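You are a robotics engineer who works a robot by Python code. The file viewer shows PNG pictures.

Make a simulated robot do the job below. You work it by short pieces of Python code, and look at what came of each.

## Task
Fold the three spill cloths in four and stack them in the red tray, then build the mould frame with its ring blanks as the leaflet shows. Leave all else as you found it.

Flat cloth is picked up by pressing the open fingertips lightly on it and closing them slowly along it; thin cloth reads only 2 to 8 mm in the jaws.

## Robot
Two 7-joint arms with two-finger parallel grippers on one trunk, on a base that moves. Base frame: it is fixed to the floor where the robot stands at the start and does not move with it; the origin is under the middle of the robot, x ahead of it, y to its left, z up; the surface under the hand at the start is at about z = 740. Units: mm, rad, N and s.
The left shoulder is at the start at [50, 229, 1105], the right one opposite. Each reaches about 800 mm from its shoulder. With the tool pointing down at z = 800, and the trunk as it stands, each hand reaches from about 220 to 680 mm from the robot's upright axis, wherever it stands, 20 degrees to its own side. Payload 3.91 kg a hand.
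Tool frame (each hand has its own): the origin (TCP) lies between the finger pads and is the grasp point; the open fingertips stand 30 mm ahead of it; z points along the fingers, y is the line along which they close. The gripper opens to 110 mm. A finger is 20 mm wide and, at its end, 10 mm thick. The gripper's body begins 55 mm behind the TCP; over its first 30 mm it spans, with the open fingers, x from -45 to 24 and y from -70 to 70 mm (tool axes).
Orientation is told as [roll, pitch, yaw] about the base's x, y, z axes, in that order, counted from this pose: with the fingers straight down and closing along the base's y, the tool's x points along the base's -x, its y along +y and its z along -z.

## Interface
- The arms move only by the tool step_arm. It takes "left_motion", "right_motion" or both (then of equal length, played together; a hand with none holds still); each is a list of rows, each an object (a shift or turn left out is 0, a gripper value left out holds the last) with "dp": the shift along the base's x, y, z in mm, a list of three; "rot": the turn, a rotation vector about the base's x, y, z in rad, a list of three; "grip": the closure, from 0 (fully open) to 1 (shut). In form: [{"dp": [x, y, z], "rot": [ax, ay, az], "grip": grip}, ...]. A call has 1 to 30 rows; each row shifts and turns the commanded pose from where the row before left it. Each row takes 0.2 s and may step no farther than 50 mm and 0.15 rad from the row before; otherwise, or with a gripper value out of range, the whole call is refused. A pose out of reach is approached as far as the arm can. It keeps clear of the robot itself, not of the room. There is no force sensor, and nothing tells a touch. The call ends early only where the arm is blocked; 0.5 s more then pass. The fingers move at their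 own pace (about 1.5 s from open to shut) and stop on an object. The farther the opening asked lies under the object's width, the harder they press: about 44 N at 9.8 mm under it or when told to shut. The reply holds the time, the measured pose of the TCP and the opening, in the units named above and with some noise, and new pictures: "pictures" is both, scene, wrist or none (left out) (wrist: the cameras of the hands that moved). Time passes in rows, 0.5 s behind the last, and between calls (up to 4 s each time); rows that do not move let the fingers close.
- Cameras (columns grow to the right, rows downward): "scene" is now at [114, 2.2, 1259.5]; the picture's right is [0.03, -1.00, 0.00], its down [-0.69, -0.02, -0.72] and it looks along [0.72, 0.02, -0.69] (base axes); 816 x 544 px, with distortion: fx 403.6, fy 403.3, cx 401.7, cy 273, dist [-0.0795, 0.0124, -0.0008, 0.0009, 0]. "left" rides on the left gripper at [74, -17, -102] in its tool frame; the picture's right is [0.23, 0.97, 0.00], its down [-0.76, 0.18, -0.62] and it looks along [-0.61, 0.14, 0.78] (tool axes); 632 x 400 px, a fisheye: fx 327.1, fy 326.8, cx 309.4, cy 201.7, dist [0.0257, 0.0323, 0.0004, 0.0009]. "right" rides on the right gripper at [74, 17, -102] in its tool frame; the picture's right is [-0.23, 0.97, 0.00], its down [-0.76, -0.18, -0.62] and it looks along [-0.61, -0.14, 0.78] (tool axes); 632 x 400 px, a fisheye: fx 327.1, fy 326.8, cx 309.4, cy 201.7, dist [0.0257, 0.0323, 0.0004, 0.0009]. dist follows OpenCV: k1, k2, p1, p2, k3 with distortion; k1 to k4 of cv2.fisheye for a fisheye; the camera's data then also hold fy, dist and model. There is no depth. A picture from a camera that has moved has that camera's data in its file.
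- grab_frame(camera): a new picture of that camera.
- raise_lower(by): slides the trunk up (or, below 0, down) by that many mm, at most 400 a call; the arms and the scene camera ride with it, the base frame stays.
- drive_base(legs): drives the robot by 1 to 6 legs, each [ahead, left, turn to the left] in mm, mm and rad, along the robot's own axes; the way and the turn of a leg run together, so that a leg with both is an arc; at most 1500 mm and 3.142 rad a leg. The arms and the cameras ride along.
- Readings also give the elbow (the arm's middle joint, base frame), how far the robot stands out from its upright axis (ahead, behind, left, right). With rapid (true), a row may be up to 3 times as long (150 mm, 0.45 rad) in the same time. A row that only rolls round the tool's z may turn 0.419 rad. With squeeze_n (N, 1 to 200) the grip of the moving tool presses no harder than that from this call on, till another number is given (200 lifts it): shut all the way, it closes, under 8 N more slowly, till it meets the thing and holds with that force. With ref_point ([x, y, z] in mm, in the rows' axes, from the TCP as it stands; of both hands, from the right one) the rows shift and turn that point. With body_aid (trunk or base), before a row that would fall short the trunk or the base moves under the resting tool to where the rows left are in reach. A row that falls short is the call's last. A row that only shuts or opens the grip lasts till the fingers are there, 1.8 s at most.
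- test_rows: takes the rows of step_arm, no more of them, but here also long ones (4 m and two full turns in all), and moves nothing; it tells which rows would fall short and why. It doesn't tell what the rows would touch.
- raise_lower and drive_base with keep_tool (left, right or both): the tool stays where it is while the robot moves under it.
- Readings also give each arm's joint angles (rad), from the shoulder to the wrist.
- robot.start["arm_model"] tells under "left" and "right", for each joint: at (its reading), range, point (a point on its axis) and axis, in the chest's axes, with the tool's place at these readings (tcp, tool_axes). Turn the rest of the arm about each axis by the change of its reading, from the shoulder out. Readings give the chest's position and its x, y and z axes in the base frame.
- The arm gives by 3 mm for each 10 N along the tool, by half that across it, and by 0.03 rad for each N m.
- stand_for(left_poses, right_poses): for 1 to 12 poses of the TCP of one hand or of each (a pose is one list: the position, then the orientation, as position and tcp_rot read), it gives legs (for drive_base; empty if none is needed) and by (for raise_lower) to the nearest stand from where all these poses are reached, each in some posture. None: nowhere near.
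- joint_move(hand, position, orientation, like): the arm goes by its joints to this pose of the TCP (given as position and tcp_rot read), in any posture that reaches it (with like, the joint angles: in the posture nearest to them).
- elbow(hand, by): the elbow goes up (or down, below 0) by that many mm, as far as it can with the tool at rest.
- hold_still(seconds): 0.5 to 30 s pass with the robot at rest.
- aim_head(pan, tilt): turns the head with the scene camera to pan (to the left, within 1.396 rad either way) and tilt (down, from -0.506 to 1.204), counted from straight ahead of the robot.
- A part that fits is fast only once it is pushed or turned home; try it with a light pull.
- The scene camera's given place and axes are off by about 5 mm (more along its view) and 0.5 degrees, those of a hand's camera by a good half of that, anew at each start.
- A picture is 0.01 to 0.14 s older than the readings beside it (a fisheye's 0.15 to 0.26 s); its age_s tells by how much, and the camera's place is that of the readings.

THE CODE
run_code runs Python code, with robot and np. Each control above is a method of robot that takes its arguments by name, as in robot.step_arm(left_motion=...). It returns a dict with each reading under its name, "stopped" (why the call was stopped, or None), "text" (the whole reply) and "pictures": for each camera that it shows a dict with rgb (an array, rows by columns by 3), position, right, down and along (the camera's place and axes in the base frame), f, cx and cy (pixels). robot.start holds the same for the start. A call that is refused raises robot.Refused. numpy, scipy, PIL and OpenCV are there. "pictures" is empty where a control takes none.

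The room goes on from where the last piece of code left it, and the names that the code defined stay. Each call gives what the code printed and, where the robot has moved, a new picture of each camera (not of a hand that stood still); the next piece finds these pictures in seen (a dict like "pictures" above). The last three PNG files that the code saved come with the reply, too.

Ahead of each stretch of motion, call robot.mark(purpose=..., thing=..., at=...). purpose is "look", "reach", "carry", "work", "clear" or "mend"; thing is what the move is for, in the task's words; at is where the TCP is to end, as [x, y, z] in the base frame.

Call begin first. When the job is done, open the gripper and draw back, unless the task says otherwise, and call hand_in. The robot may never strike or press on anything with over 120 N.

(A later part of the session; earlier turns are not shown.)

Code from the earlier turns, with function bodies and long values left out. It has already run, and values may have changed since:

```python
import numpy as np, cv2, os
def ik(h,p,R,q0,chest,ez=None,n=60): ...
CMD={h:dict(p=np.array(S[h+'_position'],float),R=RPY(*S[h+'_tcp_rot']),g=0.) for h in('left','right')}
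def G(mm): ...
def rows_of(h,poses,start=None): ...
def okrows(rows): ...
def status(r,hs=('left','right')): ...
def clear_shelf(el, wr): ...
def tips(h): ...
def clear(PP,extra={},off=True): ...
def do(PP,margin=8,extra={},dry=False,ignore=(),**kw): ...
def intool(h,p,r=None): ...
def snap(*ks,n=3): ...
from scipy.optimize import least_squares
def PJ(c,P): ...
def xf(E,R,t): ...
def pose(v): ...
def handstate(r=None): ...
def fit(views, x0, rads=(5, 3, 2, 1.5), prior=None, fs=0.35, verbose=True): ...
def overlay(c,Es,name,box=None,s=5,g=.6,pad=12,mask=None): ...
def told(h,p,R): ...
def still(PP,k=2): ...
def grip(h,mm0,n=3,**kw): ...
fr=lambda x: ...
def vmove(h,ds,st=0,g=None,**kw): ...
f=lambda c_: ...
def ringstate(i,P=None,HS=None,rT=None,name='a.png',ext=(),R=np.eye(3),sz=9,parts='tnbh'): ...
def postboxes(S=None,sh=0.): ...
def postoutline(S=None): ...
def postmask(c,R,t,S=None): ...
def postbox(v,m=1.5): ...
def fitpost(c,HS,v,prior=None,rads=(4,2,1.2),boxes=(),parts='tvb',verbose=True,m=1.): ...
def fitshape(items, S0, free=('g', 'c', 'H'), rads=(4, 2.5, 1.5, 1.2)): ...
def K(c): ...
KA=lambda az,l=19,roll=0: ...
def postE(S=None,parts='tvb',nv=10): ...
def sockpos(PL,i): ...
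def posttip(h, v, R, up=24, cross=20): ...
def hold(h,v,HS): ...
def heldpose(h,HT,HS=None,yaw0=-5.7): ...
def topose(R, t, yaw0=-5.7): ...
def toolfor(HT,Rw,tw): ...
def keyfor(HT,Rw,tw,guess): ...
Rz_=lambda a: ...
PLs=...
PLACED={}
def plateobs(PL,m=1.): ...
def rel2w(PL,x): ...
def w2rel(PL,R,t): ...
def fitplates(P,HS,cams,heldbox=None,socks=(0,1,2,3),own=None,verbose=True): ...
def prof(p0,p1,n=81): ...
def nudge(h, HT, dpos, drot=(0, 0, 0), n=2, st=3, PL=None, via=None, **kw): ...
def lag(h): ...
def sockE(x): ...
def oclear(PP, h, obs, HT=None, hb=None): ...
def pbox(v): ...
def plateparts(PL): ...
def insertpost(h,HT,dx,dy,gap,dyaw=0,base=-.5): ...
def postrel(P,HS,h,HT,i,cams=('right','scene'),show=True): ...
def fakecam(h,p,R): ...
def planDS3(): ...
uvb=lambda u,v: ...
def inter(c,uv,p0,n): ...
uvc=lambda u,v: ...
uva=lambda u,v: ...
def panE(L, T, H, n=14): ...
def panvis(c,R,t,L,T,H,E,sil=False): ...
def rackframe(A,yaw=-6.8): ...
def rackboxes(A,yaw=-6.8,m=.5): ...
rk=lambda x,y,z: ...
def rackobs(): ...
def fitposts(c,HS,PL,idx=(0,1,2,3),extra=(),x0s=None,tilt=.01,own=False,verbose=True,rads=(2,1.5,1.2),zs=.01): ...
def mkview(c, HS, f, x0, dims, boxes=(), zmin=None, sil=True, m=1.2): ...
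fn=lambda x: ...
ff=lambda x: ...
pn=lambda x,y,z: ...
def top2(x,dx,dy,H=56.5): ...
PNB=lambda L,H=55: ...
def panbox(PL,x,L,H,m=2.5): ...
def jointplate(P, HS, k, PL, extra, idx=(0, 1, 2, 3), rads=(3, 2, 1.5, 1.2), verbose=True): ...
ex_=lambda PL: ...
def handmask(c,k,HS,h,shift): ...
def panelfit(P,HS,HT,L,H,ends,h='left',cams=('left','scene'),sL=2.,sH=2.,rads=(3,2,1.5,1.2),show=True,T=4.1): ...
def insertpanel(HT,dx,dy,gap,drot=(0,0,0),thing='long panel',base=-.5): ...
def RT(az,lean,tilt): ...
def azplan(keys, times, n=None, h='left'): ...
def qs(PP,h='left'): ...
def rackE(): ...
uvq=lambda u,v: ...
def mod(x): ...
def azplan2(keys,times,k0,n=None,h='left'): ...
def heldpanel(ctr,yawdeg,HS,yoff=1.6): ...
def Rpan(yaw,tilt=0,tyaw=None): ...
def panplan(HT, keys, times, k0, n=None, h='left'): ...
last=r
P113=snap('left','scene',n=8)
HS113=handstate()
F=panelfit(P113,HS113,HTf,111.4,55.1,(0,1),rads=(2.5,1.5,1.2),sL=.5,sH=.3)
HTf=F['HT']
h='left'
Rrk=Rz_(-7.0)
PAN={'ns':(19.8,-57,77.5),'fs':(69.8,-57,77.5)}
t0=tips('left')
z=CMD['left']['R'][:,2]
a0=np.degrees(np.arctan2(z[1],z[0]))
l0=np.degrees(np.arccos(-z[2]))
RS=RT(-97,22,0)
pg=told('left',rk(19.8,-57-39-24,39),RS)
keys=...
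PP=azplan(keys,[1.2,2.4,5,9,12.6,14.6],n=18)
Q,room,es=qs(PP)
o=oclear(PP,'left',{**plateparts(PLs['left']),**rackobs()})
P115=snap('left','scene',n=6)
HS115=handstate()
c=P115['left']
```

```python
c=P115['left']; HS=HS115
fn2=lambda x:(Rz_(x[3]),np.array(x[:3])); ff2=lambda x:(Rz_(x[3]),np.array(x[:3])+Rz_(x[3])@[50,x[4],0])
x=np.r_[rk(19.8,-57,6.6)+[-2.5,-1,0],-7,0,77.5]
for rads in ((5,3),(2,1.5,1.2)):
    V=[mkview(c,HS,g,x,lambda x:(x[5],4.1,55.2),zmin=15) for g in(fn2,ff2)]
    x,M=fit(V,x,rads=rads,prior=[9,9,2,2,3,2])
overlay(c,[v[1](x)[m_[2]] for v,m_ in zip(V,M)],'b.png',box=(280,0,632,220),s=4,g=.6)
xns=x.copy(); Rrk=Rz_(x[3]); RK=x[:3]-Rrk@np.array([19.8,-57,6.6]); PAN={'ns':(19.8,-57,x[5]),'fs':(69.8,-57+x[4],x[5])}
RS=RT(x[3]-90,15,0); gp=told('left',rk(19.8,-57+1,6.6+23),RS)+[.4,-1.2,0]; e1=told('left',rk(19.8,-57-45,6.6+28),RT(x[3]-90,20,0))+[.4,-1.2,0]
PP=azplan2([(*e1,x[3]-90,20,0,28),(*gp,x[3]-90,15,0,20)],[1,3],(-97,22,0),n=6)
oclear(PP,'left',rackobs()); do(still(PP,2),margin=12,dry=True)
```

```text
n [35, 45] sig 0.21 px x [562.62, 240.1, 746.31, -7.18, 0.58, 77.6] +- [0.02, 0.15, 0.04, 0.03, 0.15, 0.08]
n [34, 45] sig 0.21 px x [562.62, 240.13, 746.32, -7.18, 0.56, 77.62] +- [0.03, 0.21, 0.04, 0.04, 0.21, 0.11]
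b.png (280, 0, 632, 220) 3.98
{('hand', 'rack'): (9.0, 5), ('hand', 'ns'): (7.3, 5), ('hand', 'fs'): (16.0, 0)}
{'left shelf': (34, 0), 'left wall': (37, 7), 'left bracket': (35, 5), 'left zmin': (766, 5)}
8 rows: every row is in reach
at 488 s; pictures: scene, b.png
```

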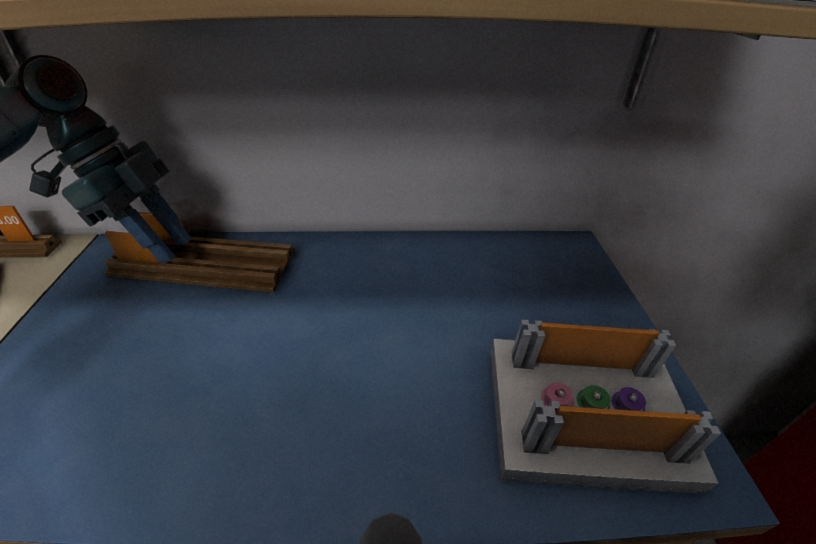

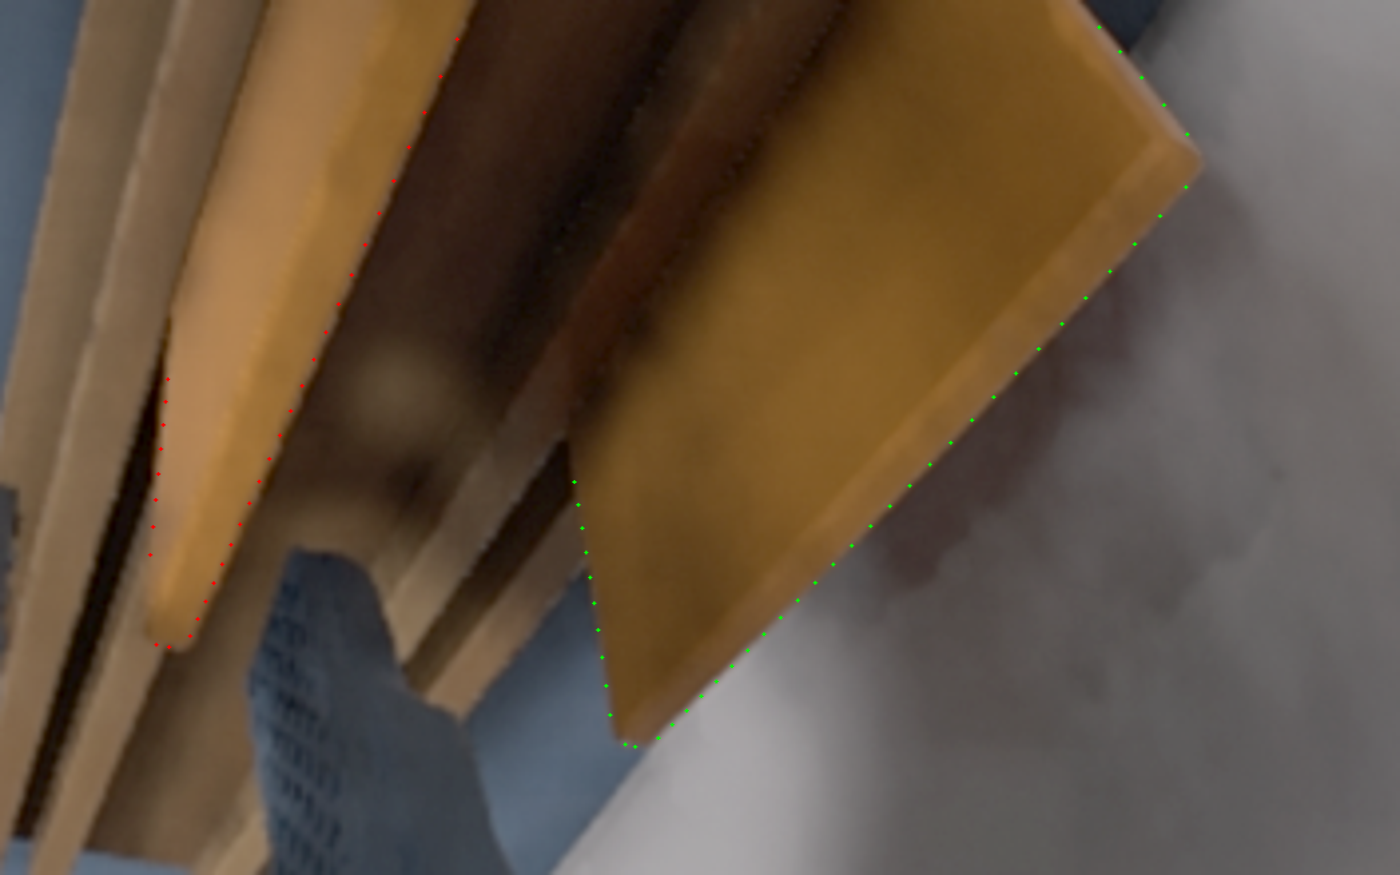

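```python
robot.mark(purpose='reach',thing='short panel',at=PP['left'][-1][0].tolist())
do(still(PP,2),margin=12)
P116=snap('left',n=6); HS116=handstate(); c=P116['left']
x=xns.copy()
for rads in ((6,3),(2,1.5,1.2)):
    V=[mkview(c,HS116,g,x,lambda x:(77.6,4.1,55.2),zmin=15) for g in(fn2,ff2)]
    x,M=fit(V,x,rads=rads,prior=[9,9,1,1,.3,2])
overlay(c,[v[1](x)[m_[2]] for v,m_ in zip(V,M)],'b.png',box=(260,0,632,260),s=3.7,g=.6)
xns2=x.copy(); it=intool('left',x[:3]+[0,0,30]); print(it)
assert abs(it[1])<2.2
r=grip('left',18); HS117=handstate()
HTs=heldpanel(xns2[:3],xns2[3],HS117,yoff=2.2); print(HTs)
PLz=np.array([347.,-301.5,761.,-5.56,0,0]); Rpl,tpl=pose(PLz); tg=tpl+Rpl@np.array([0,-62.1,50.3+9]); _,t0p=heldpose('left',HTs)
keysS=[(*(t0p+[0,0,13.5]),-7.2,0),(*(t0p+[-22,0,17]),-5,0),(450,190,765,22,0),(385,65,772,56,0),(362,-85,812,78,0),(355,-195,828,84.44,0),(347,-315,827,84.44,0),(*tg,84.44,0)]
PP=panplan(HTs,keysS,[1.2,2.6,6.4,11.4,16,19,22,23.8],(-7.18,0)); print(len(PP['left']))
PAN.pop('ns'); o=oclear({'left':PP['left'][2:]},'left',{**plateparts(PLz),**rackobs()},HTs,PNB(77.6)); Q,room,es=qs(PP); print('room',room.min(),es.max(),Q[:,5].min())
do(still(PP,3),margin=12,dry=True)
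```

```text
{'left shelf': (34, 0), 'left wall': (37, 7), 'left bracket': (35, 5), 'left zmin': (766, 5)}
8 rows: every row is in reach
left p [560.9 246.7 799.5] err [-0.9  1.2  0.6] rerr(deg) [0.  0.4 0.1] open 19.6 elbow [275.9, 344.1, 932.0] q [1.529, 0.901, -1.328, 1.15, 1.724, -1.723, -1.417]
chest [19.0, -116.3, 935.4] stopped None t 489.9
n [33, 30] sig 0.20 px x [562.41, 240.63, 746.05, -6.96, 0.39, 77.62] +- [0.03, 0.15, 0.06, 0.05, 0.15, 2.04]
n [32, 28] sig 0.16 px x [562.42, 240.59, 746.01, -6.98, 0.42, 77.62] +- [0.03, 0.12, 0.05, 0.04, 0.12, 1.59]
b.png (260, 0, 632, 260) 3.7
[-2.1  0.4 24.2]
left p [560.9 246.5 799.4] err [-0.9  1.   0.5] rerr(deg) [0.  0.4 0.1] open 4.0 elbow [275.8, 344.0, 930.9] q [1.529, 0.901, -1.328, 1.15, 1.723, -1.723, -1.415]
chest [19.0, -116.3, 935.4] stopped None t 490.9
(array([[ 0. ,  1. , -0.3],
       [ 1. ,  0. ,  0. ],
       [ 0. , -0.3, -1. ]]), array([ 8.3,  2.2, 53. ]))
27
{('hand', 'rack'): (24.7, 0), ('part', 'post1'): (8.8, 24), ('part', 'post0'): (16.3, 19), ('part', 'post2'): (16.3, 19), ('part', 'post3'): (8.8, 24), ('part', 'longnear'): (6.6, 23), ('part', 'longfar'): (6.3, 23), ('part', 'rack'): (3.6, 0)}
room -2.560487953428307 57.7801503340366 -1.744810926496867
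{'left shelf': (15, 7), 'left wall': (37, 0), 'left bracket': (19, 3), 'left zmin': (769, 0), 'hands': (29, 29), 'left forearm': (-3, 20)}
30 rows: left hand would fall short: row 25, 26, 27 (row 25: joint 2 at its end (1 is at the shoulder); short by 13.0 mm and 0.0 rad; no clear posture reaches the last pose from here; it does with the base -71.0 mm ahead and -71.0 to the left; it does with the tool turned by [-0.244, 0.017, -0.07] rad about the base axes; with body_aid the robot looks for a place from which the rows are in reach)
NOT OK ['left forearm'] True
at 491 s; pictures: scene, left, b.png
```

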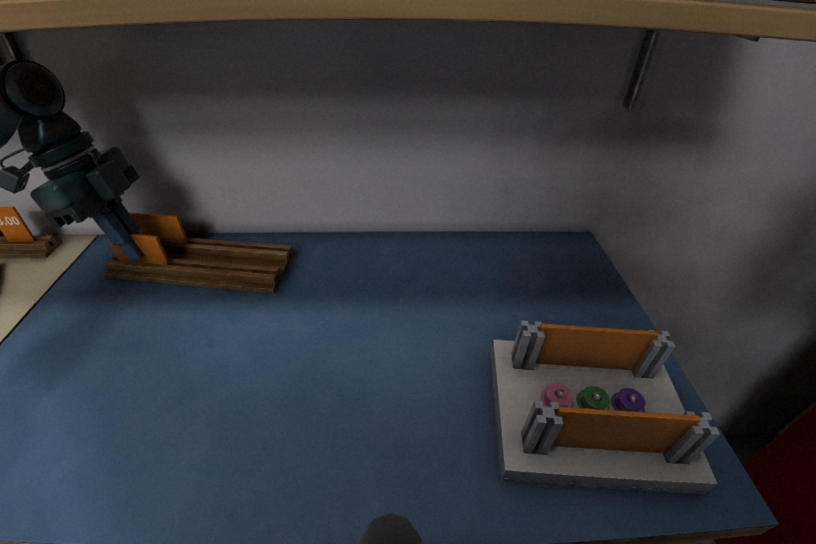

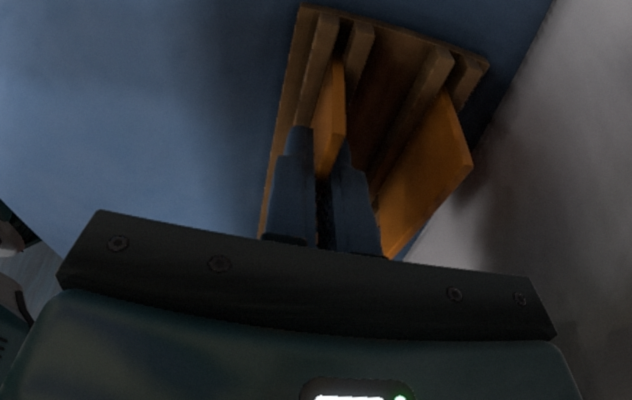

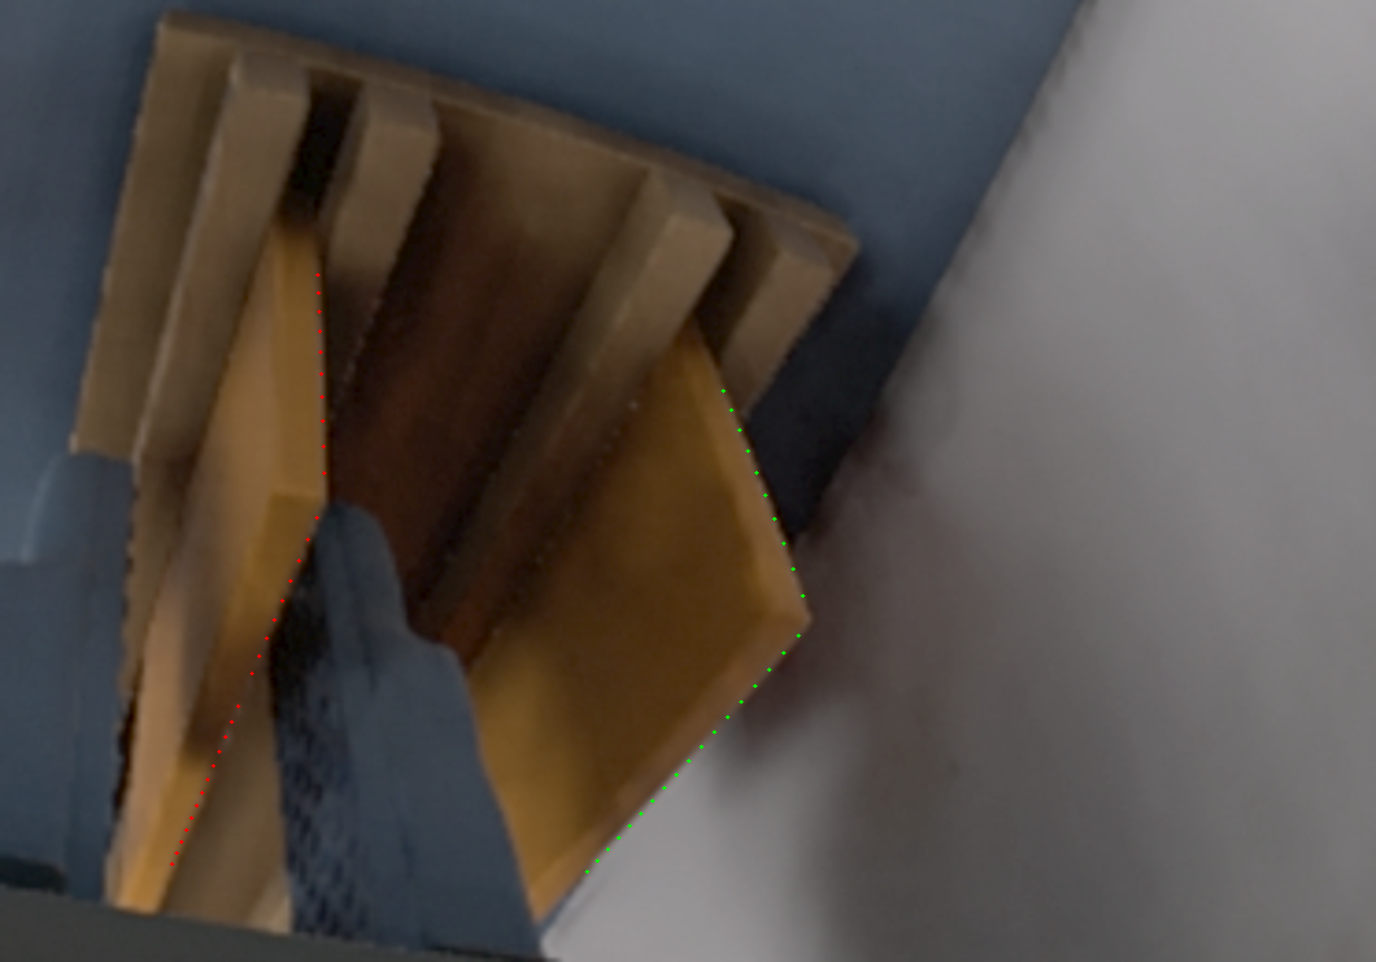

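```python
def swivel(h,p,R,q,dz):
    ch=np.array(last['chest position'],float); q,e,pts=ik(h,p,R,np.array(q,float),ch); z0=pts[3][2]
    for _ in range(400):
        if abs(pts[3][2]-z0-dz)<1.5: break
        best=None
        for sg in(1,-1):
            q2=q.copy(); q2[2]+=sg*.02; q2,e2,p2=ik(h,p,R,q2,ch)
            if best is None or abs(p2[3][2]-z0-dz)<best[0]: best=(abs(p2[3][2]-z0-dz),q2,p2)
        q,pts=best[1],best[2]
    return q
def qs2(PP,q,h='left'):
    ch=np.array(last['chest position'],float); Q=[]; room=[]; es=[]; el=[]
    for p,R,g in PP[h]:
        q,e,pts=ik(h,p,R,q,ch); Q.append(q.copy()); room.append(clear_shelf(pts[3],pts[5])); es.append(e); el.append(pts[3])
    return np.array(Q),np.array(room),np.array(es),np.array(el)
tg=tpl+Rpl@np.array([0,62.1,50.3+9])
keysS=[(*(t0p+[0,0,14.5]),-7.2,0),(*(t0p+[-22,0,17.5]),-5,0),(450,190,764,22,0),(385,60,768,56,0),(362,-80,798,78,0),(357,-175,823,84.44,0),(*tg,84.44,0)]
PP=panplan(HTs,keysS,[1.2,2.6,6.4,11.4,15.6,18.4,20.6],(-7.18,0)); print(len(PP['left']))
o=oclear({'left':PP['left'][2:]},'left',{**plateparts(PLz),**rackobs()},HTs,PNB(77.6))
for dz in (0,-30,-60):
    q=swivel('left',CMD['left']['p'],CMD['left']['R'],last['left_joint angles'],dz); Q,room,es,el=qs2(PP,q)
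    print(dz,'room %.0f at %d'%(room.min(),room.argmin()),'e %.1f'%es.max(),'q2 min %.2f'%Q[:,1].min(),'q6 min %.2f'%Q[:,5].min(),'elbow end',el[-1],'lowest',el[:,2].min())
print(clear(PP))
```

```text
24
{('part', 'post0'): (8.8, 21), ('part', 'post2'): (8.8, 21), ('part', 'longnear'): (7.3, 21), ('part', 'longfar'): (7.3, 21), ('part', 'rack'): (4.3, 0)}
0 room 1 at 20 e 0.0 q2 min -0.12 q6 min -1.75 elbow end [ 361.8   55.1 1021.7] lowest 932.3763800242953
-30 room 23 at 8 e 0.0 q2 min -0.17 q6 min -1.95 elbow end [369.5  42.4 970.7] lowest 899.7213974750736
-60 room 23 at 8 e 0.0 q2 min -0.18 q6 min -2.01 elbow end [369.7  37.4 956.1] lowest 838.2536025238586
{'left shelf': (16, 6), 'left wall': (37, 0), 'left bracket': (19, 3), 'left bracketv': (46, 0), 'left leaflet': (59, 16), 'left zmin': (770, 0), 'hands': (152, 23), 'left forearm': (1, 20)}
at 491 s; pictures: none, as the robot has not moved
```

```python
robot.mark(purpose='carry',thing='short panel',at=toolfor(HTs,Rpan(84.44),tg)[0].tolist())
PP=panplan(HTs,[(*(t0p+[0,0,14.5]),-7.2,0),(*(t0p+[-22,0,17.5]),-5,0),(455,185,764,24,0),(392,40,768,62,0)],[1.2,2.6,6.4,12],(-7.18,0))
o=oclear({'left':PP['left'][2:]},'left',rackobs(),HTs,PNB(77.6)); assert o['part','rack'][0]>3
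do(PP,margin=12)
r=robot.elbow(hand='left',by=-55); last=r; status(r,('left',))
PP=panplan(HTs,[(365,-80,798,78,0),(357,-175,823,84.44,0),(*tg,84.44,0)],[3.4,6.2,8.4],(62,0),n=10)
o=oclear(PP,'left',plateparts(PLz),HTs,PNB(77.6)); assert min(v[0] for v in o.values())>5
do(still(PP,3),margin=15)
P118=snap('left','scene',n=8); HS118=handstate()
```

```text
{('part', 'rack'): (4.0, 0)}
{'left shelf': (16, 6), 'left wall': (37, 0), 'left bracket': (19, 3), 'left zmin': (769, 0), 'left forearm': (23, 4)}
16 rows: every row is in reach
left p [384.5  41.4 821.8] err [-1.5  0.7  0.4] rerr(deg) [-0.1 -0.1  0.1] open 4.0 elbow [267.1, 351.0, 949.0] q [1.623, 0.934, -1.349, 2.302, 1.567, -1.576, 0.88]
chest [19.1, -116.0, 934.2] stopped None t 494.5
left p [385.3  41.7 821.9] err [-0.7  1.   0.5] rerr(deg) [-0.3  0.  -0.1] open 4.0 elbow [278.0, 340.0, 900.0] q [1.363, 0.874, -1.061, 2.299, 1.496, -1.751, 0.867]
chest [19.2, -115.9, 934.6] stopped None t 495.4
{('part', 'post0'): (8.8, 9), ('part', 'post2'): (8.8, 9), ('part', 'longnear'): (7.3, 9), ('part', 'longfar'): (7.3, 9)}
{'left zmin': (791, 0)}
13 rows: every row is in reach
left p [ 346.1 -239.9  874.3] err [-1.1  1.4  0.6] rerr(deg) [-0.1  0.  -0.1] open 4.0 elbow [361.9, 55.9, 1019.0] q [1.836, -0.124, -1.386, 1.695, 1.592, -1.724, 1.723]
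chest [19.1, -116.2, 935.3] stopped None t 498.1
at 498 s; pictures: scene, left
```

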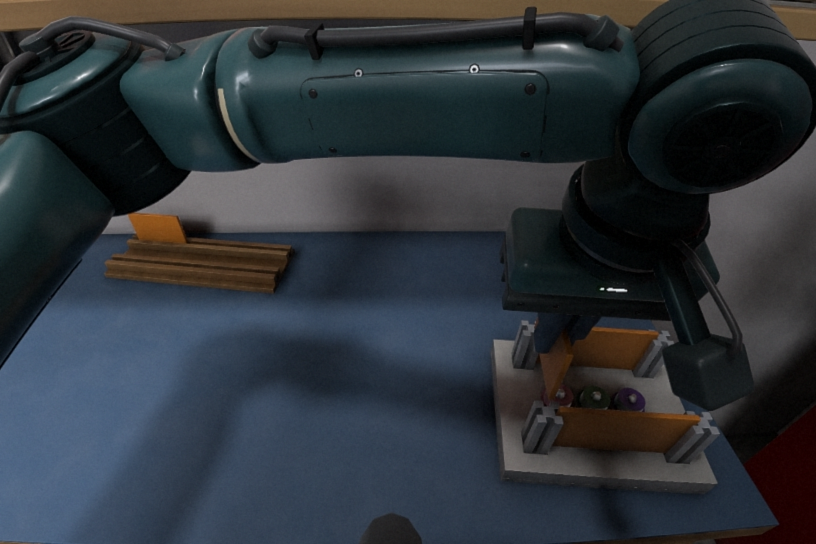

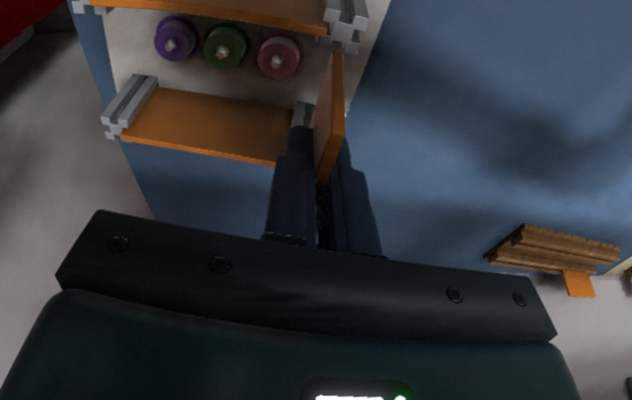

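```python
c=P118['left']; PLs['left']=PLz.copy()
# coarse start from the three pin tips and the post tops
Rz0,tz0=pose(PLz); pts=np.array([(0,34.04,16),(0,0,16),(0,-34.04,16),(45.05,-62.1,50.3),(-45.05,62.1,50.3)]); obs=np.array([(277,62),(221,51.5),(171,45),(113,128),(345,35)])
s=least_squares(lambda x:np.r_[(PJ(c,pts@pose(x)[0].T+x[:3])-obs).ravel(),(x-PLz)/[20,20,2,1,.3,.3]*.5],PLz); print(np.round(s.x,2),np.round(s.fun[:10],1))
PLs['left']=s.x.copy()
F=panelfit(P118,HS118,HTs,77.6,55.2,(0,2),rads=(4,2.5,1.5,1.2),sL=.4,sH=.3)
```

```text
[ 344.4 -299.3  761.8   -7.2   -0.2    0.5] [-0.6  1.9  0.6  1.5 -2.1 -0.6  1.5 -1.4  0.6 -1.2]
n [65, 12, 90, 58, 21, 39, 70, 56, 0, 113, 5, 36] sig 0.19
left [346.31, -300.0, 761.24, -5.53, 0.21, -0.25]
scene [344.39, -297.63, 757.53, -5.47, 0.77, 0.16]
model [-0.06, 62.1, 59.45, 89.88, 0.25, 0.32]
fit   [-0.01, 61.54, 57.69, 90.02, -0.3, 0.83] L,H [77.6 57.5] +- [0.21, 0.07, 0.2, 0.1, 0.2, 0.07, 0.25, 0.2]
posts [[0.12, 0.05], [-0.2, -0.3], [0.21, 0.24], [0.02, -0.47]] dz -0.22
end at post 0 offset from groove bottom centre (plate x,y) [-1.55, -0.6] gap to post top 7.59
end at post 2 offset from groove bottom centre (plate x,y) [1.19, -0.82] gap to post top 7.18
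a.png (63, 0, 395, 180) 4.22
b.png (485, 318, 722, 490) 5
at 498 s; pictures: a.png, b.png
```

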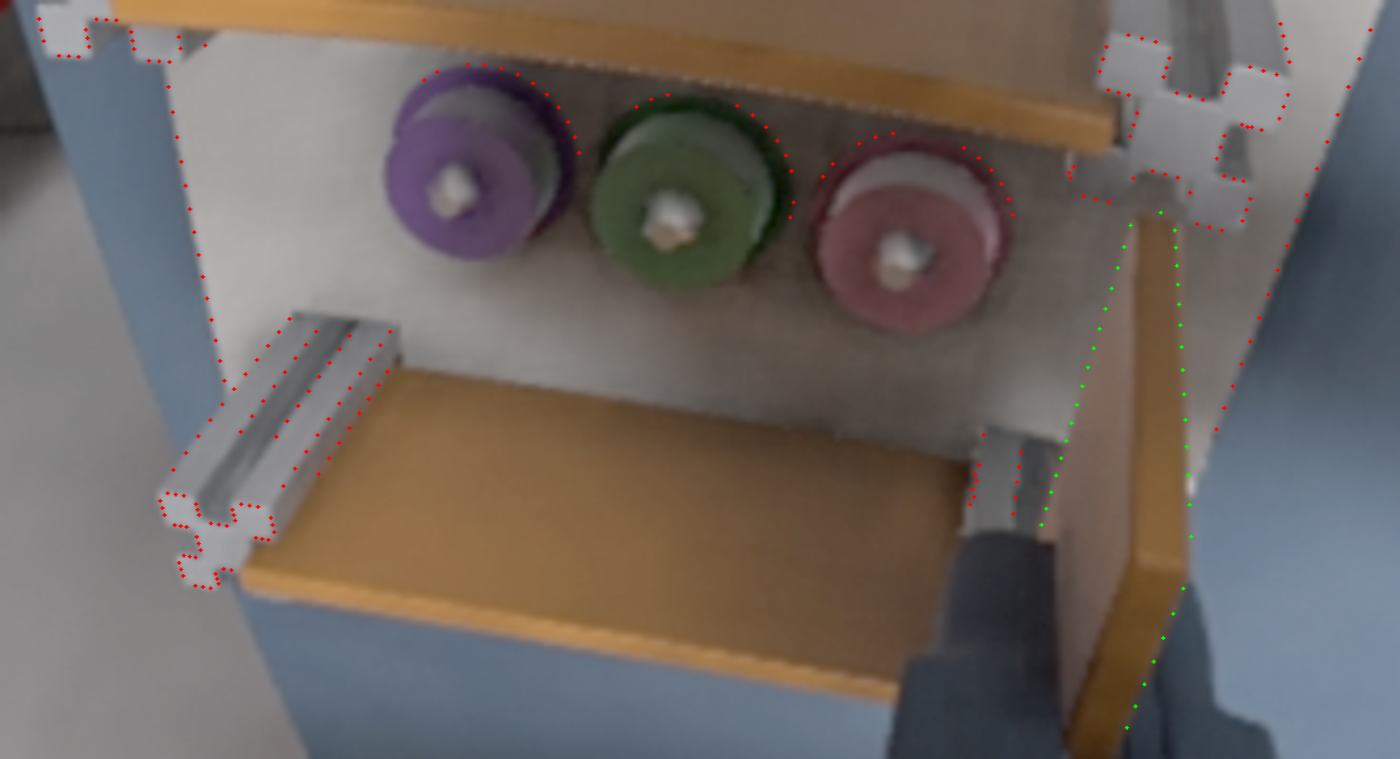

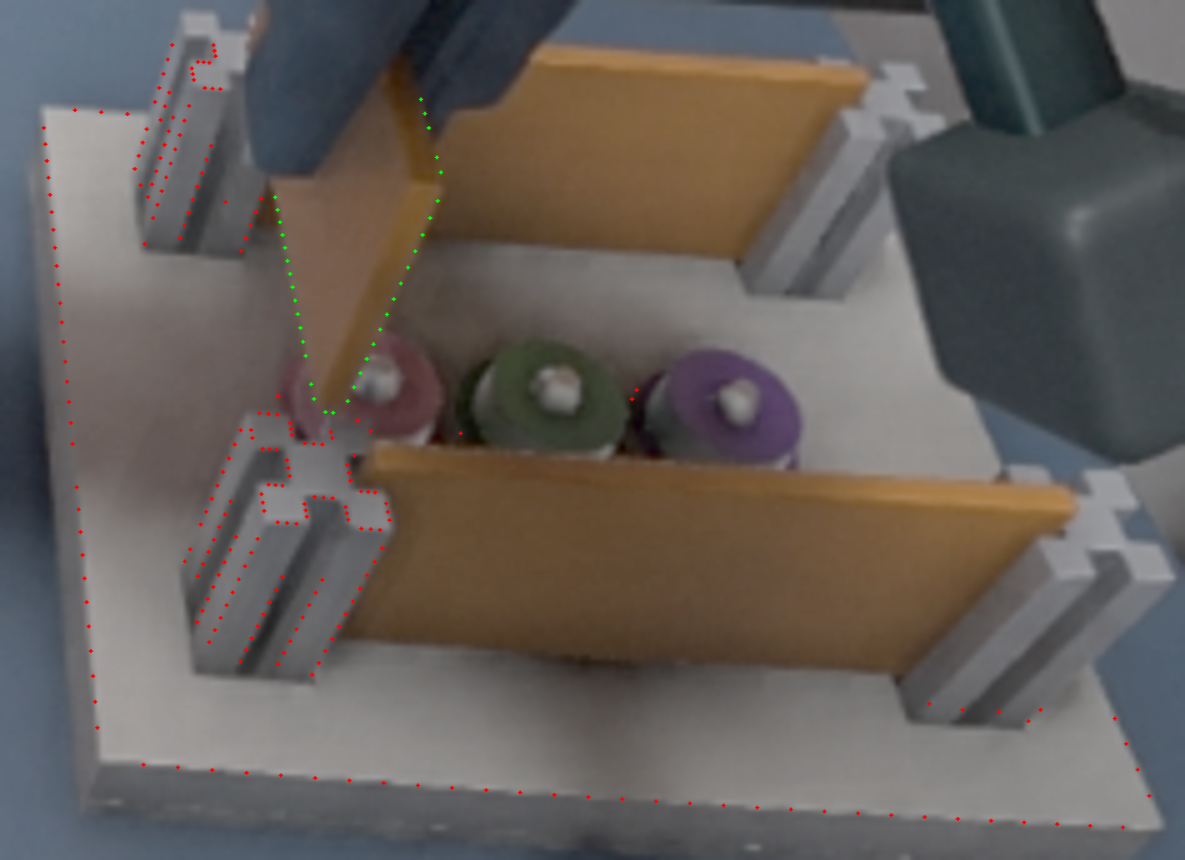

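```python
POFF=F['po'].copy()
r=nudge('left',HTs,(.35,.65,-5),(.4,0,0),n=2,st=3)
P119=snap('left','scene',n=8); HS119=handstate()
F=panelfit(P119,HS119,HTs,77.6,55.2,(0,2),rads=(2.5,1.5,1.2),sL=.1,sH=.05,T=4.25)
```

```text
left p [ 347.1 -240.3  869.5] err [-0.4  0.8  0.8] rerr(deg) [-0.   0.  -0.1] open 4.0 elbow [363.0, 55.2, 1017.0] q [1.831, -0.127, -1.398, 1.691, 1.587, -1.724, 1.721]
chest [19.1, -116.2, 935.3] stopped None t 499.2
n [57, 12, 88, 58, 23, 37, 66, 48, 0, 114, 0, 37] sig 0.20
left [346.28, -300.26, 761.71, -5.53, 0.22, -0.19]
scene [344.32, -297.51, 757.7, -5.44, 0.86, 0.18]
model [0.91, 62.52, 54.2, 89.9, 0.19, -0.17]
fit   [0.53, 62.14, 53.5, 90.29, 0.4, 0.42] L,H [77.6 55.2] +- [0.16, 0.09, 0.21, 0.15, 0.21, 0.07, 0.07, 0.06]
posts [[0.1, -0.02], [-0.04, -0.4], [0.22, 0.24], [0.07, -0.52]] dz -0.36
end at post 0 offset from groove bottom centre (plate x,y) [-0.98, 0.26] gap to post top 2.93
end at post 2 offset from groove bottom centre (plate x,y) [1.73, -0.4] gap to post top 3.47
a.png (55, 0, 395, 178) 4.12
b.png (485, 321, 722, 490) 5
at 499 s; pictures: scene, left, a.png, b.png
```

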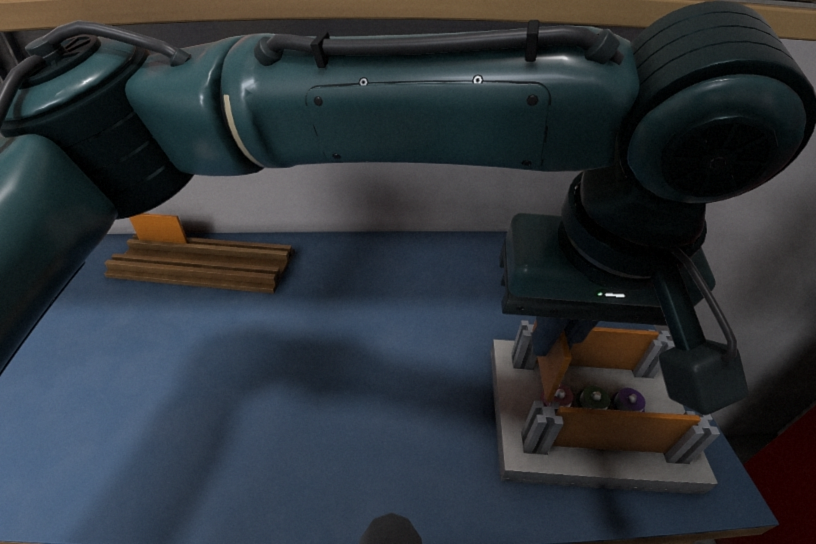

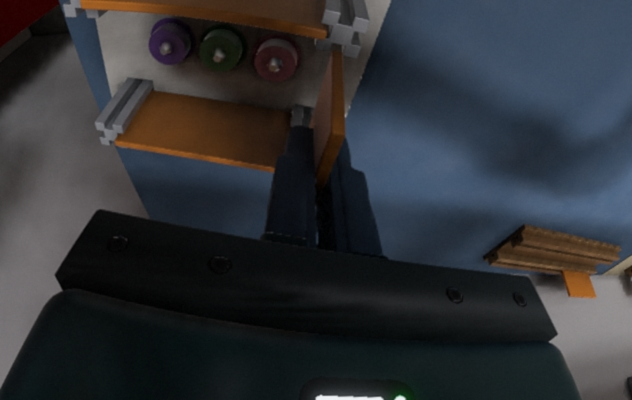

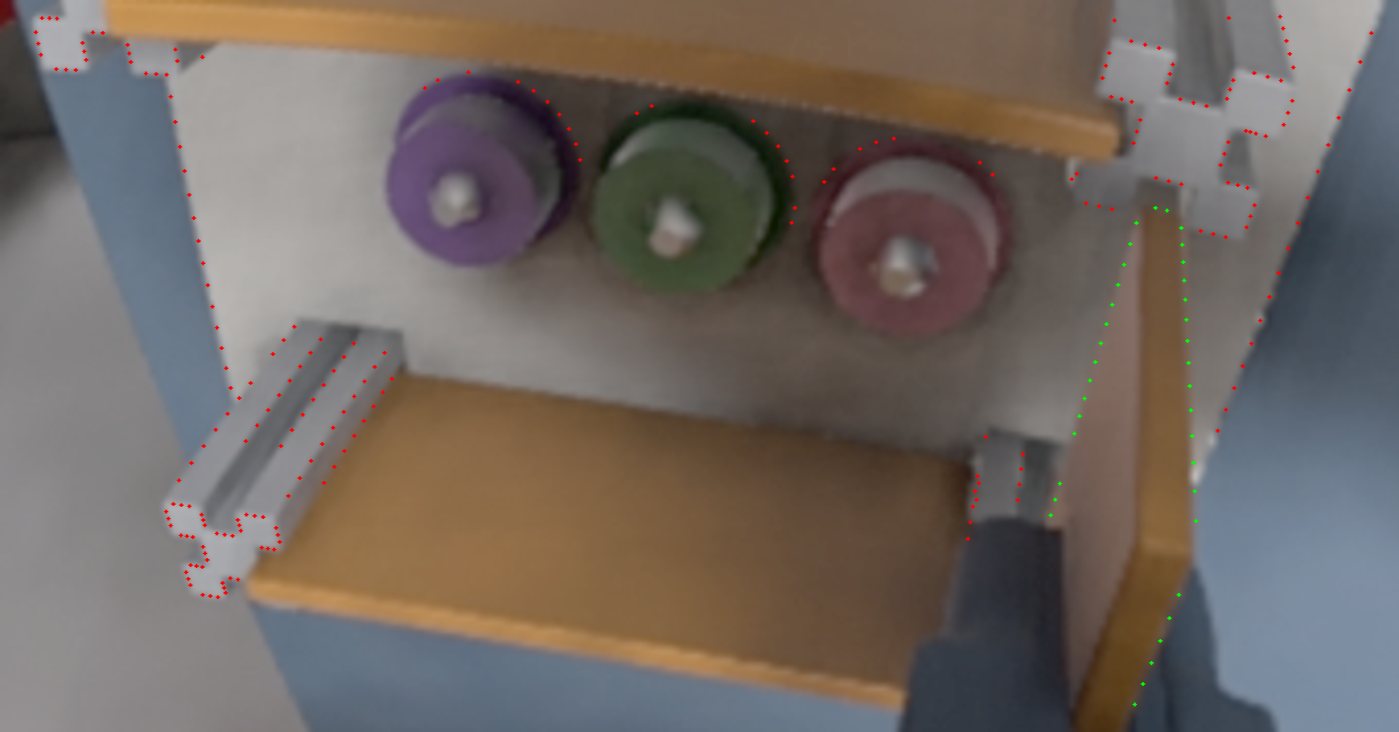

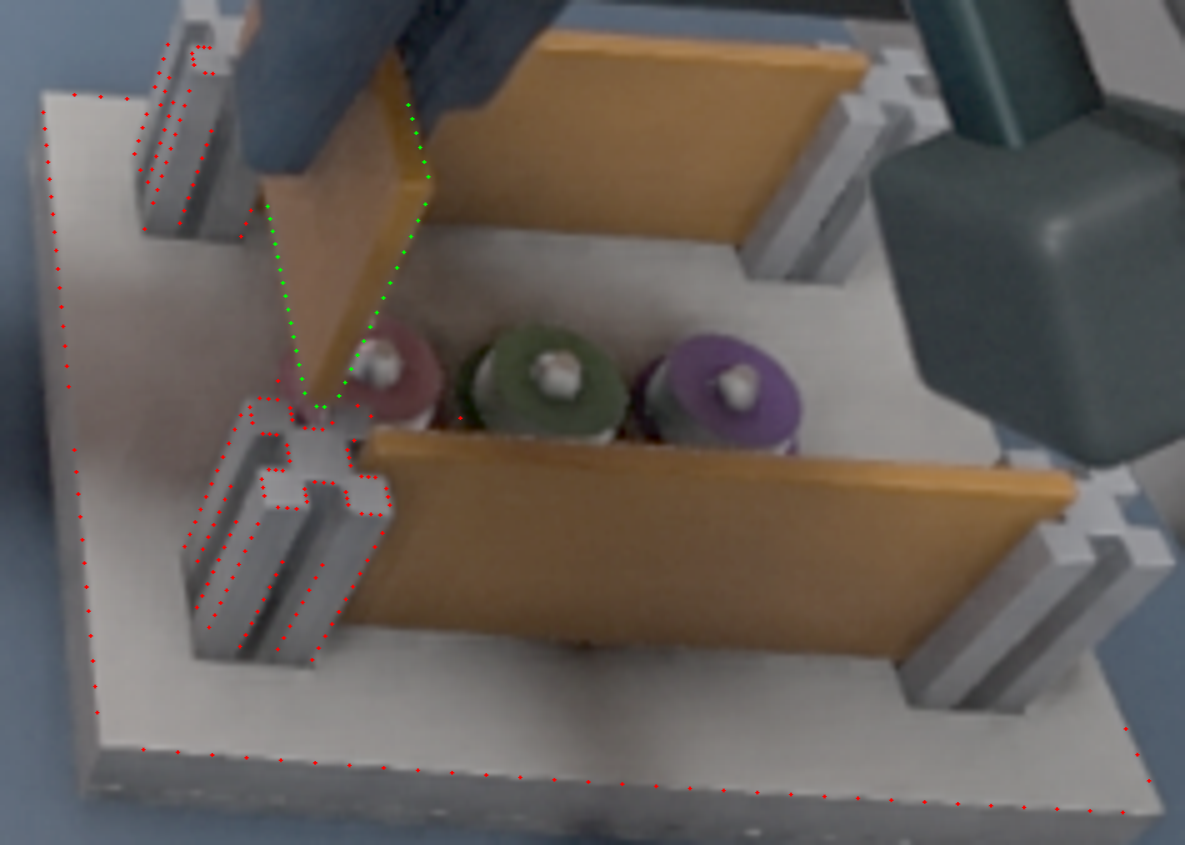

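```python
POFF=F['po'].copy()
ok=insertpanel(HTs,-.4,0,3.5,(0,0,-.3),thing='short panel',base=.5); print(ok)
P120=snap('left','scene',n=6); HS120=handstate()
print('panel by the arm',np.round(w2rel(PLs['left'],*heldpose('left',HTs)),2))
```

```text
left p [ 346.4 -240.3  862.3] err [-0.7  0.7  0.6] rerr(deg) [-0.   0.   0.2] open 4.0 elbow [363.9, 55.1, 1013.1] q [1.819, -0.127, -1.408, 1.702, 1.574, -1.716, 1.73]
chest [19.2, -116.2, 935.3] stopped None t 500.3
left p [ 346.8 -240.1  820.3] err [-0.3  0.9  0.6] rerr(deg) [-0.   0.   0.2] open 4.0 elbow [369.0, 55.1, 991.1] q [1.751, -0.126, -1.487, 1.742, 1.501, -1.66, 1.761]
chest [19.2, -116.2, 935.3] stopped None t 501.8
left p [ 346.1 -240.2  816. ] err [-1.   0.8  5.3] rerr(deg) [-0.1 -0.5  0.2] open 4.0 elbow [368.0, 55.0, 994.1] q [1.761, -0.124, -1.508, 1.749, 1.499, -1.635, 1.77]
chest [18.8, -116.1, 935.1] stopped None t 502.7
True
panel by the arm [ 0.2 62.3  0.8 89.9 -0.3 -0.2]
at 503 s; pictures: scene, left
```

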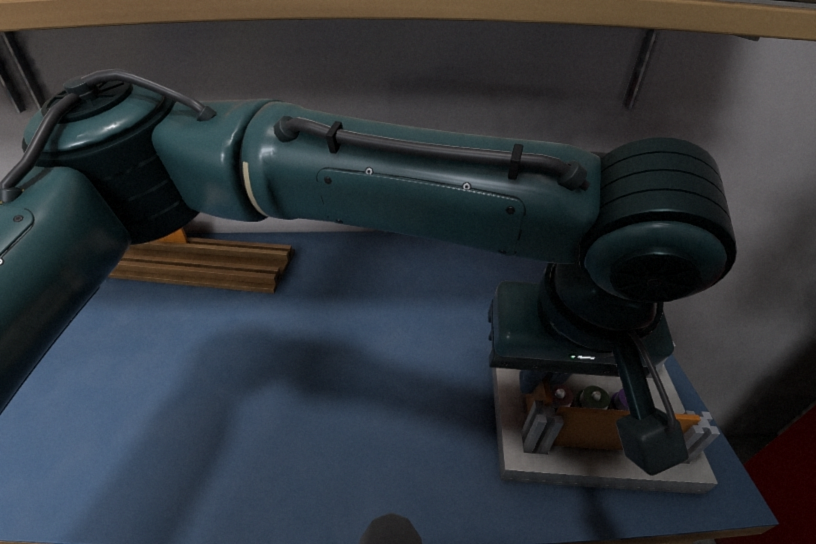

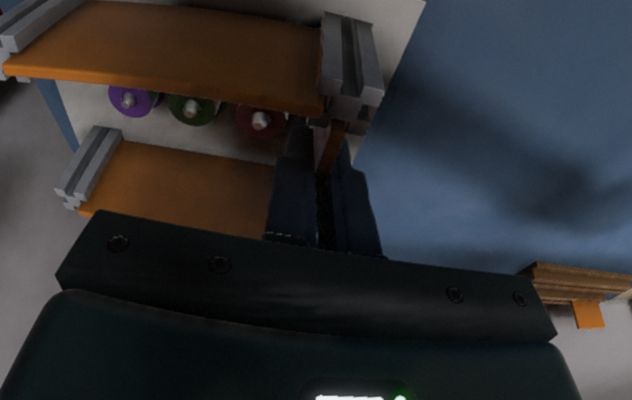

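```python
PLACED['shortleft']=((-38.8,60,0),(38.8,64.2,55.3))
robot.mark(purpose='clear',thing='short panel',at=[340,-239,851])
r=vmove('left',[(0,0,4.8)],quiet=True)
r=vmove('left',[(0,0,0)],g=G(17),quiet=True)
Rrk=Rz_(-7.0); RK=np.array([610.6,235.5,738.])-Rrk@np.array([69.8,-57,0]); PAN={'fs':(69.8,-57,77.6)}
t0=tips('left'); z=CMD['left']['R'][:,2]; a0=np.degrees(np.arctan2(z[1],z[0])); l0=np.degrees(np.arccos(-z[2])); print(t0,a0,l0)
RE=RT(-7,40,0); pg=told('left',rk(69.8-24,-57,70),RE); print(pg)
keys=[(t0[0]+1,t0[1],805,a0,l0+3,0,17),(t0[0]+4,t0[1]+2,826,a0,l0+10,0,18),(410,-135,822,-7,35,0,40),(490,70,812,-7,40,0,76),(548,212,809,-7,40,0,98),(*pg,-7,40,0,100)]
PP=azplan(keys,[1.2,2.5,5.4,10,13.4,15],n=19); print(okrows(rows_of('left',PP['left'])))
Q,room,es,el=qs2(PP,np.array(last['left_joint angles'])); print('room',np.round(room).tolist(),es.max(),Q[:,1].min(),Q[:,5].min())
o=oclear(PP,'left',{**plateparts(PLs['left']),**rackobs()})
assert min(v[0] for v in o.values())>4.5
robot.mark(purpose='reach',thing='short panel',at=PP['left'][-1][0].tolist())
do(still(PP,2),margin=9)
P121=snap('left','scene',n=6); HS121=handstate(); c=P121['left']
overlay(c,[xf(panE(77.6,4.1,55.2),Rrk,rk(69.8,-57,6.6))],'b.png',box=(170,20,470,240),s=4.6,g=.55)
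```

```text
[ 354.9 -241.6  786.5] -4.368739900126508 15.016827305964547
[588.4 236.2 809.6]
True
room [20.0, 16.0, 9.0, 2.0, -1.0, -4.0, 1.0, 11.0, 29.0, 55.0, 72.0, 65.0, 57.0, 52.0, 48.0, 47.0, 46.0, 46.0, 46.0] 5.750135347600936e-06 -0.1267560628067406 -1.676855354962469
{('hand', 'plate'): (24.0, 0), ('hand', 'rings'): (13.5, 0), ('hand', 'pins'): (10.5, 0), ('hand', 'post0'): (21.1, 4), ('hand', 'post2'): (18.2, 0), ('hand', 'longnear'): (24.4, 0), ('hand', 'longfar'): (24.9, 4), ('hand', 'shortleft'): (2.0, 4), ('hand', 'fs'): (22.5, 18)}
Traceback (most recent call last):
  File "code253", line 12, in <module>
    assert min(v[0] for v in o.values())>4.5
           ^^^^^^^^^^^^^^^^^^^^^^^^^^^^^^^^^
AssertionError
at 504 s; pictures: scene, left
```

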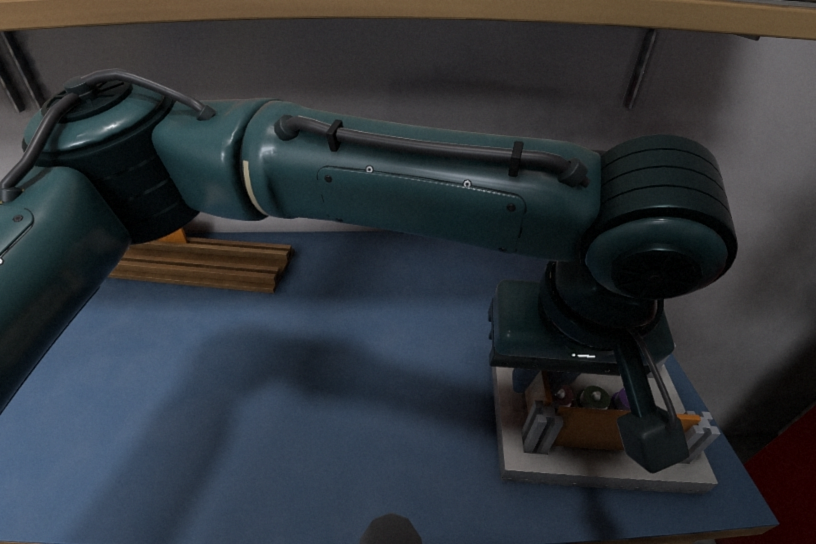

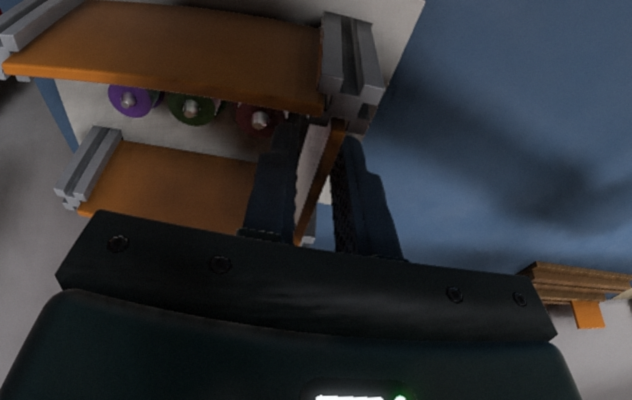

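```python
q_now=np.array(last['left_joint angles']); res_=[]
for l2 in (15,12,18):
  for (x3,y3,z3,az3,l3) in ((360,-150,822,-35,18),(350,-150,822,-25,15),(370,-140,818,-45,25),(340,-150,820,-5,15),(355,-160,820,-50,20)):
    for (x4,y4,z4,az4,l4) in ((420,20,805,-30,30),(400,0,800,-20,25)):
        keys=[(t0[0],t0[1],806,a0,l0,0,17),(t0[0],t0[1]+1.5,825,a0-2,l2,0,17),(x3,y3,z3,az3,l3,0,30),(x4,y4,z4,az4,l4,0,60),(530,200,808,-8,39,0,96),(*pg,-7,40,0,100)]
        PP=azplan(keys,[1.2,2.6,6.2,10.4,15.4,17.4],n=22); Q,room,es,el=qs2(PP,q_now)
        res_.append((round(room.min()),int(room.argmin()),l2,(x3,y3,z3,az3,l3),(x4,y4,z4,az4,l4),round(es.max(),1),round(Q[:,5].min(),2),okrows(rows_of('left',PP['left']))))
res_.sort(key=lambda r:-r[0])
for r_ in res_[:12]: print(r_)
```

```text
(11, 4, 12, (360, -150, 822, -35, 18), (420, 20, 805, -30, 30), np.float64(0.0), np.float64(-1.69), False)
(11, 4, 12, (360, -150, 822, -35, 18), (400, 0, 800, -20, 25), np.float64(0.0), np.float64(-1.69), False)
(11, 4, 12, (350, -150, 822, -25, 15), (420, 20, 805, -30, 30), np.float64(0.0), np.float64(-1.69), True)
(11, 4, 12, (350, -150, 822, -25, 15), (400, 0, 800, -20, 25), np.float64(0.0), np.float64(-1.69), True)
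(11, 4, 12, (370, -140, 818, -45, 25), (420, 20, 805, -30, 30), np.float64(0.0), np.float64(-1.69), False)
(11, 3, 12, (355, -160, 820, -50, 20), (420, 20, 805, -30, 30), np.float64(0.0), np.float64(-1.69), False)
(11, 3, 12, (355, -160, 820, -50, 20), (400, 0, 800, -20, 25), np.float64(0.0), np.float64(-1.69), False)
(10, 4, 12, (370, -140, 818, -45, 25), (400, 0, 800, -20, 25), np.float64(0.0), np.float64(-1.69), False)
(9, 4, 15, (360, -150, 822, -35, 18), (420, 20, 805, -30, 30), np.float64(0.0), np.float64(-1.69), False)
(9, 4, 15, (360, -150, 822, -35, 18), (400, 0, 800, -20, 25), np.float64(0.0), np.float64(-1.69), False)
(9, 3, 15, (355, -160, 820, -50, 20), (420, 20, 805, -30, 30), np.float64(0.0), np.float64(-1.69), False)
(9, 3, 15, (355, -160, 820, -50, 20), (400, 0, 800, -20, 25), np.float64(0.0), np.float64(-1.69), False)
at 504 s; pictures: none, as the robot has not moved
```

```python
keys=[(t0[0],t0[1],806,a0,l0,0,17),(t0[0],t0[1]+1,826,a0-2,12,0,17),(350,-150,824,-25,15,0,30),(400,0,800,-20,25,0,60),(530,200,808,-8,39,0,96),(*pg,-7,40,0,100)]
PP=azplan(keys,[1.3,2.9,6.2,10.4,15.4,17.4],n=22); print(okrows(rows_of('left',PP['left'])))
Q,room,es,el=qs2(PP,q_now); print('room',np.round(room).tolist(),es.max(),Q[:,1].min(),Q[:,5].min())
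o=oclear(PP,'left',{**plateparts(PLs['left']),**rackobs()})
assert min(v[0] for v in o.values())>4.5
robot.mark(purpose='reach',thing='short panel',at=PP['left'][-1][0].tolist())
do(still(PP,2),margin=9)
P121=snap('left','scene',n=6); HS121=handstate(); c=P121['left']
overlay(c,[xf(panE(77.6,4.1,55.2),Rrk,rk(69.8,-57,6.6))],'b.png',box=(170,20,470,240),s=4.6,g=.55)
```

```text
True
room [21.0, 18.0, 13.0, 11.0, 11.0, 11.0, 14.0, 19.0, 25.0, 37.0, 55.0, 77.0, 76.0, 72.0, 67.0, 61.0, 54.0, 49.0, 46.0, 46.0, 46.0, 46.0] 5.275418716131934e-06 -0.12331088431495867 -1.6915232943582885
{('hand', 'plate'): (24.1, 0), ('hand', 'rings'): (13.6, 0), ('hand', 'pins'): (10.6, 0), ('hand', 'post0'): (24.7, 2), ('hand', 'post2'): (18.4, 0), ('hand', 'longnear'): (24.6, 0), ('hand', 'shortleft'): (5.5, 0), ('hand', 'fs'): (22.5, 21)}
{'left shelf': (39, 18), 'left zmin': (786, 0), 'left forearm': (11, 5)}
24 rows: every row is in reach
left p [568.8 239.4 833.6] err [-0.5  0.8  1. ] rerr(deg) [-0.1  0.1 -0.3] open 100.0 elbow [188.1, 399.9, 933.0] q [1.525, 1.236, -1.374, 1.813, 1.274, -1.1, 0.504]
chest [19.1, -116.3, 934.8] stopped None t 508.8
b.png (170, 20, 470, 240) 4.6
at 509 s; pictures: scene, left, b.png
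```

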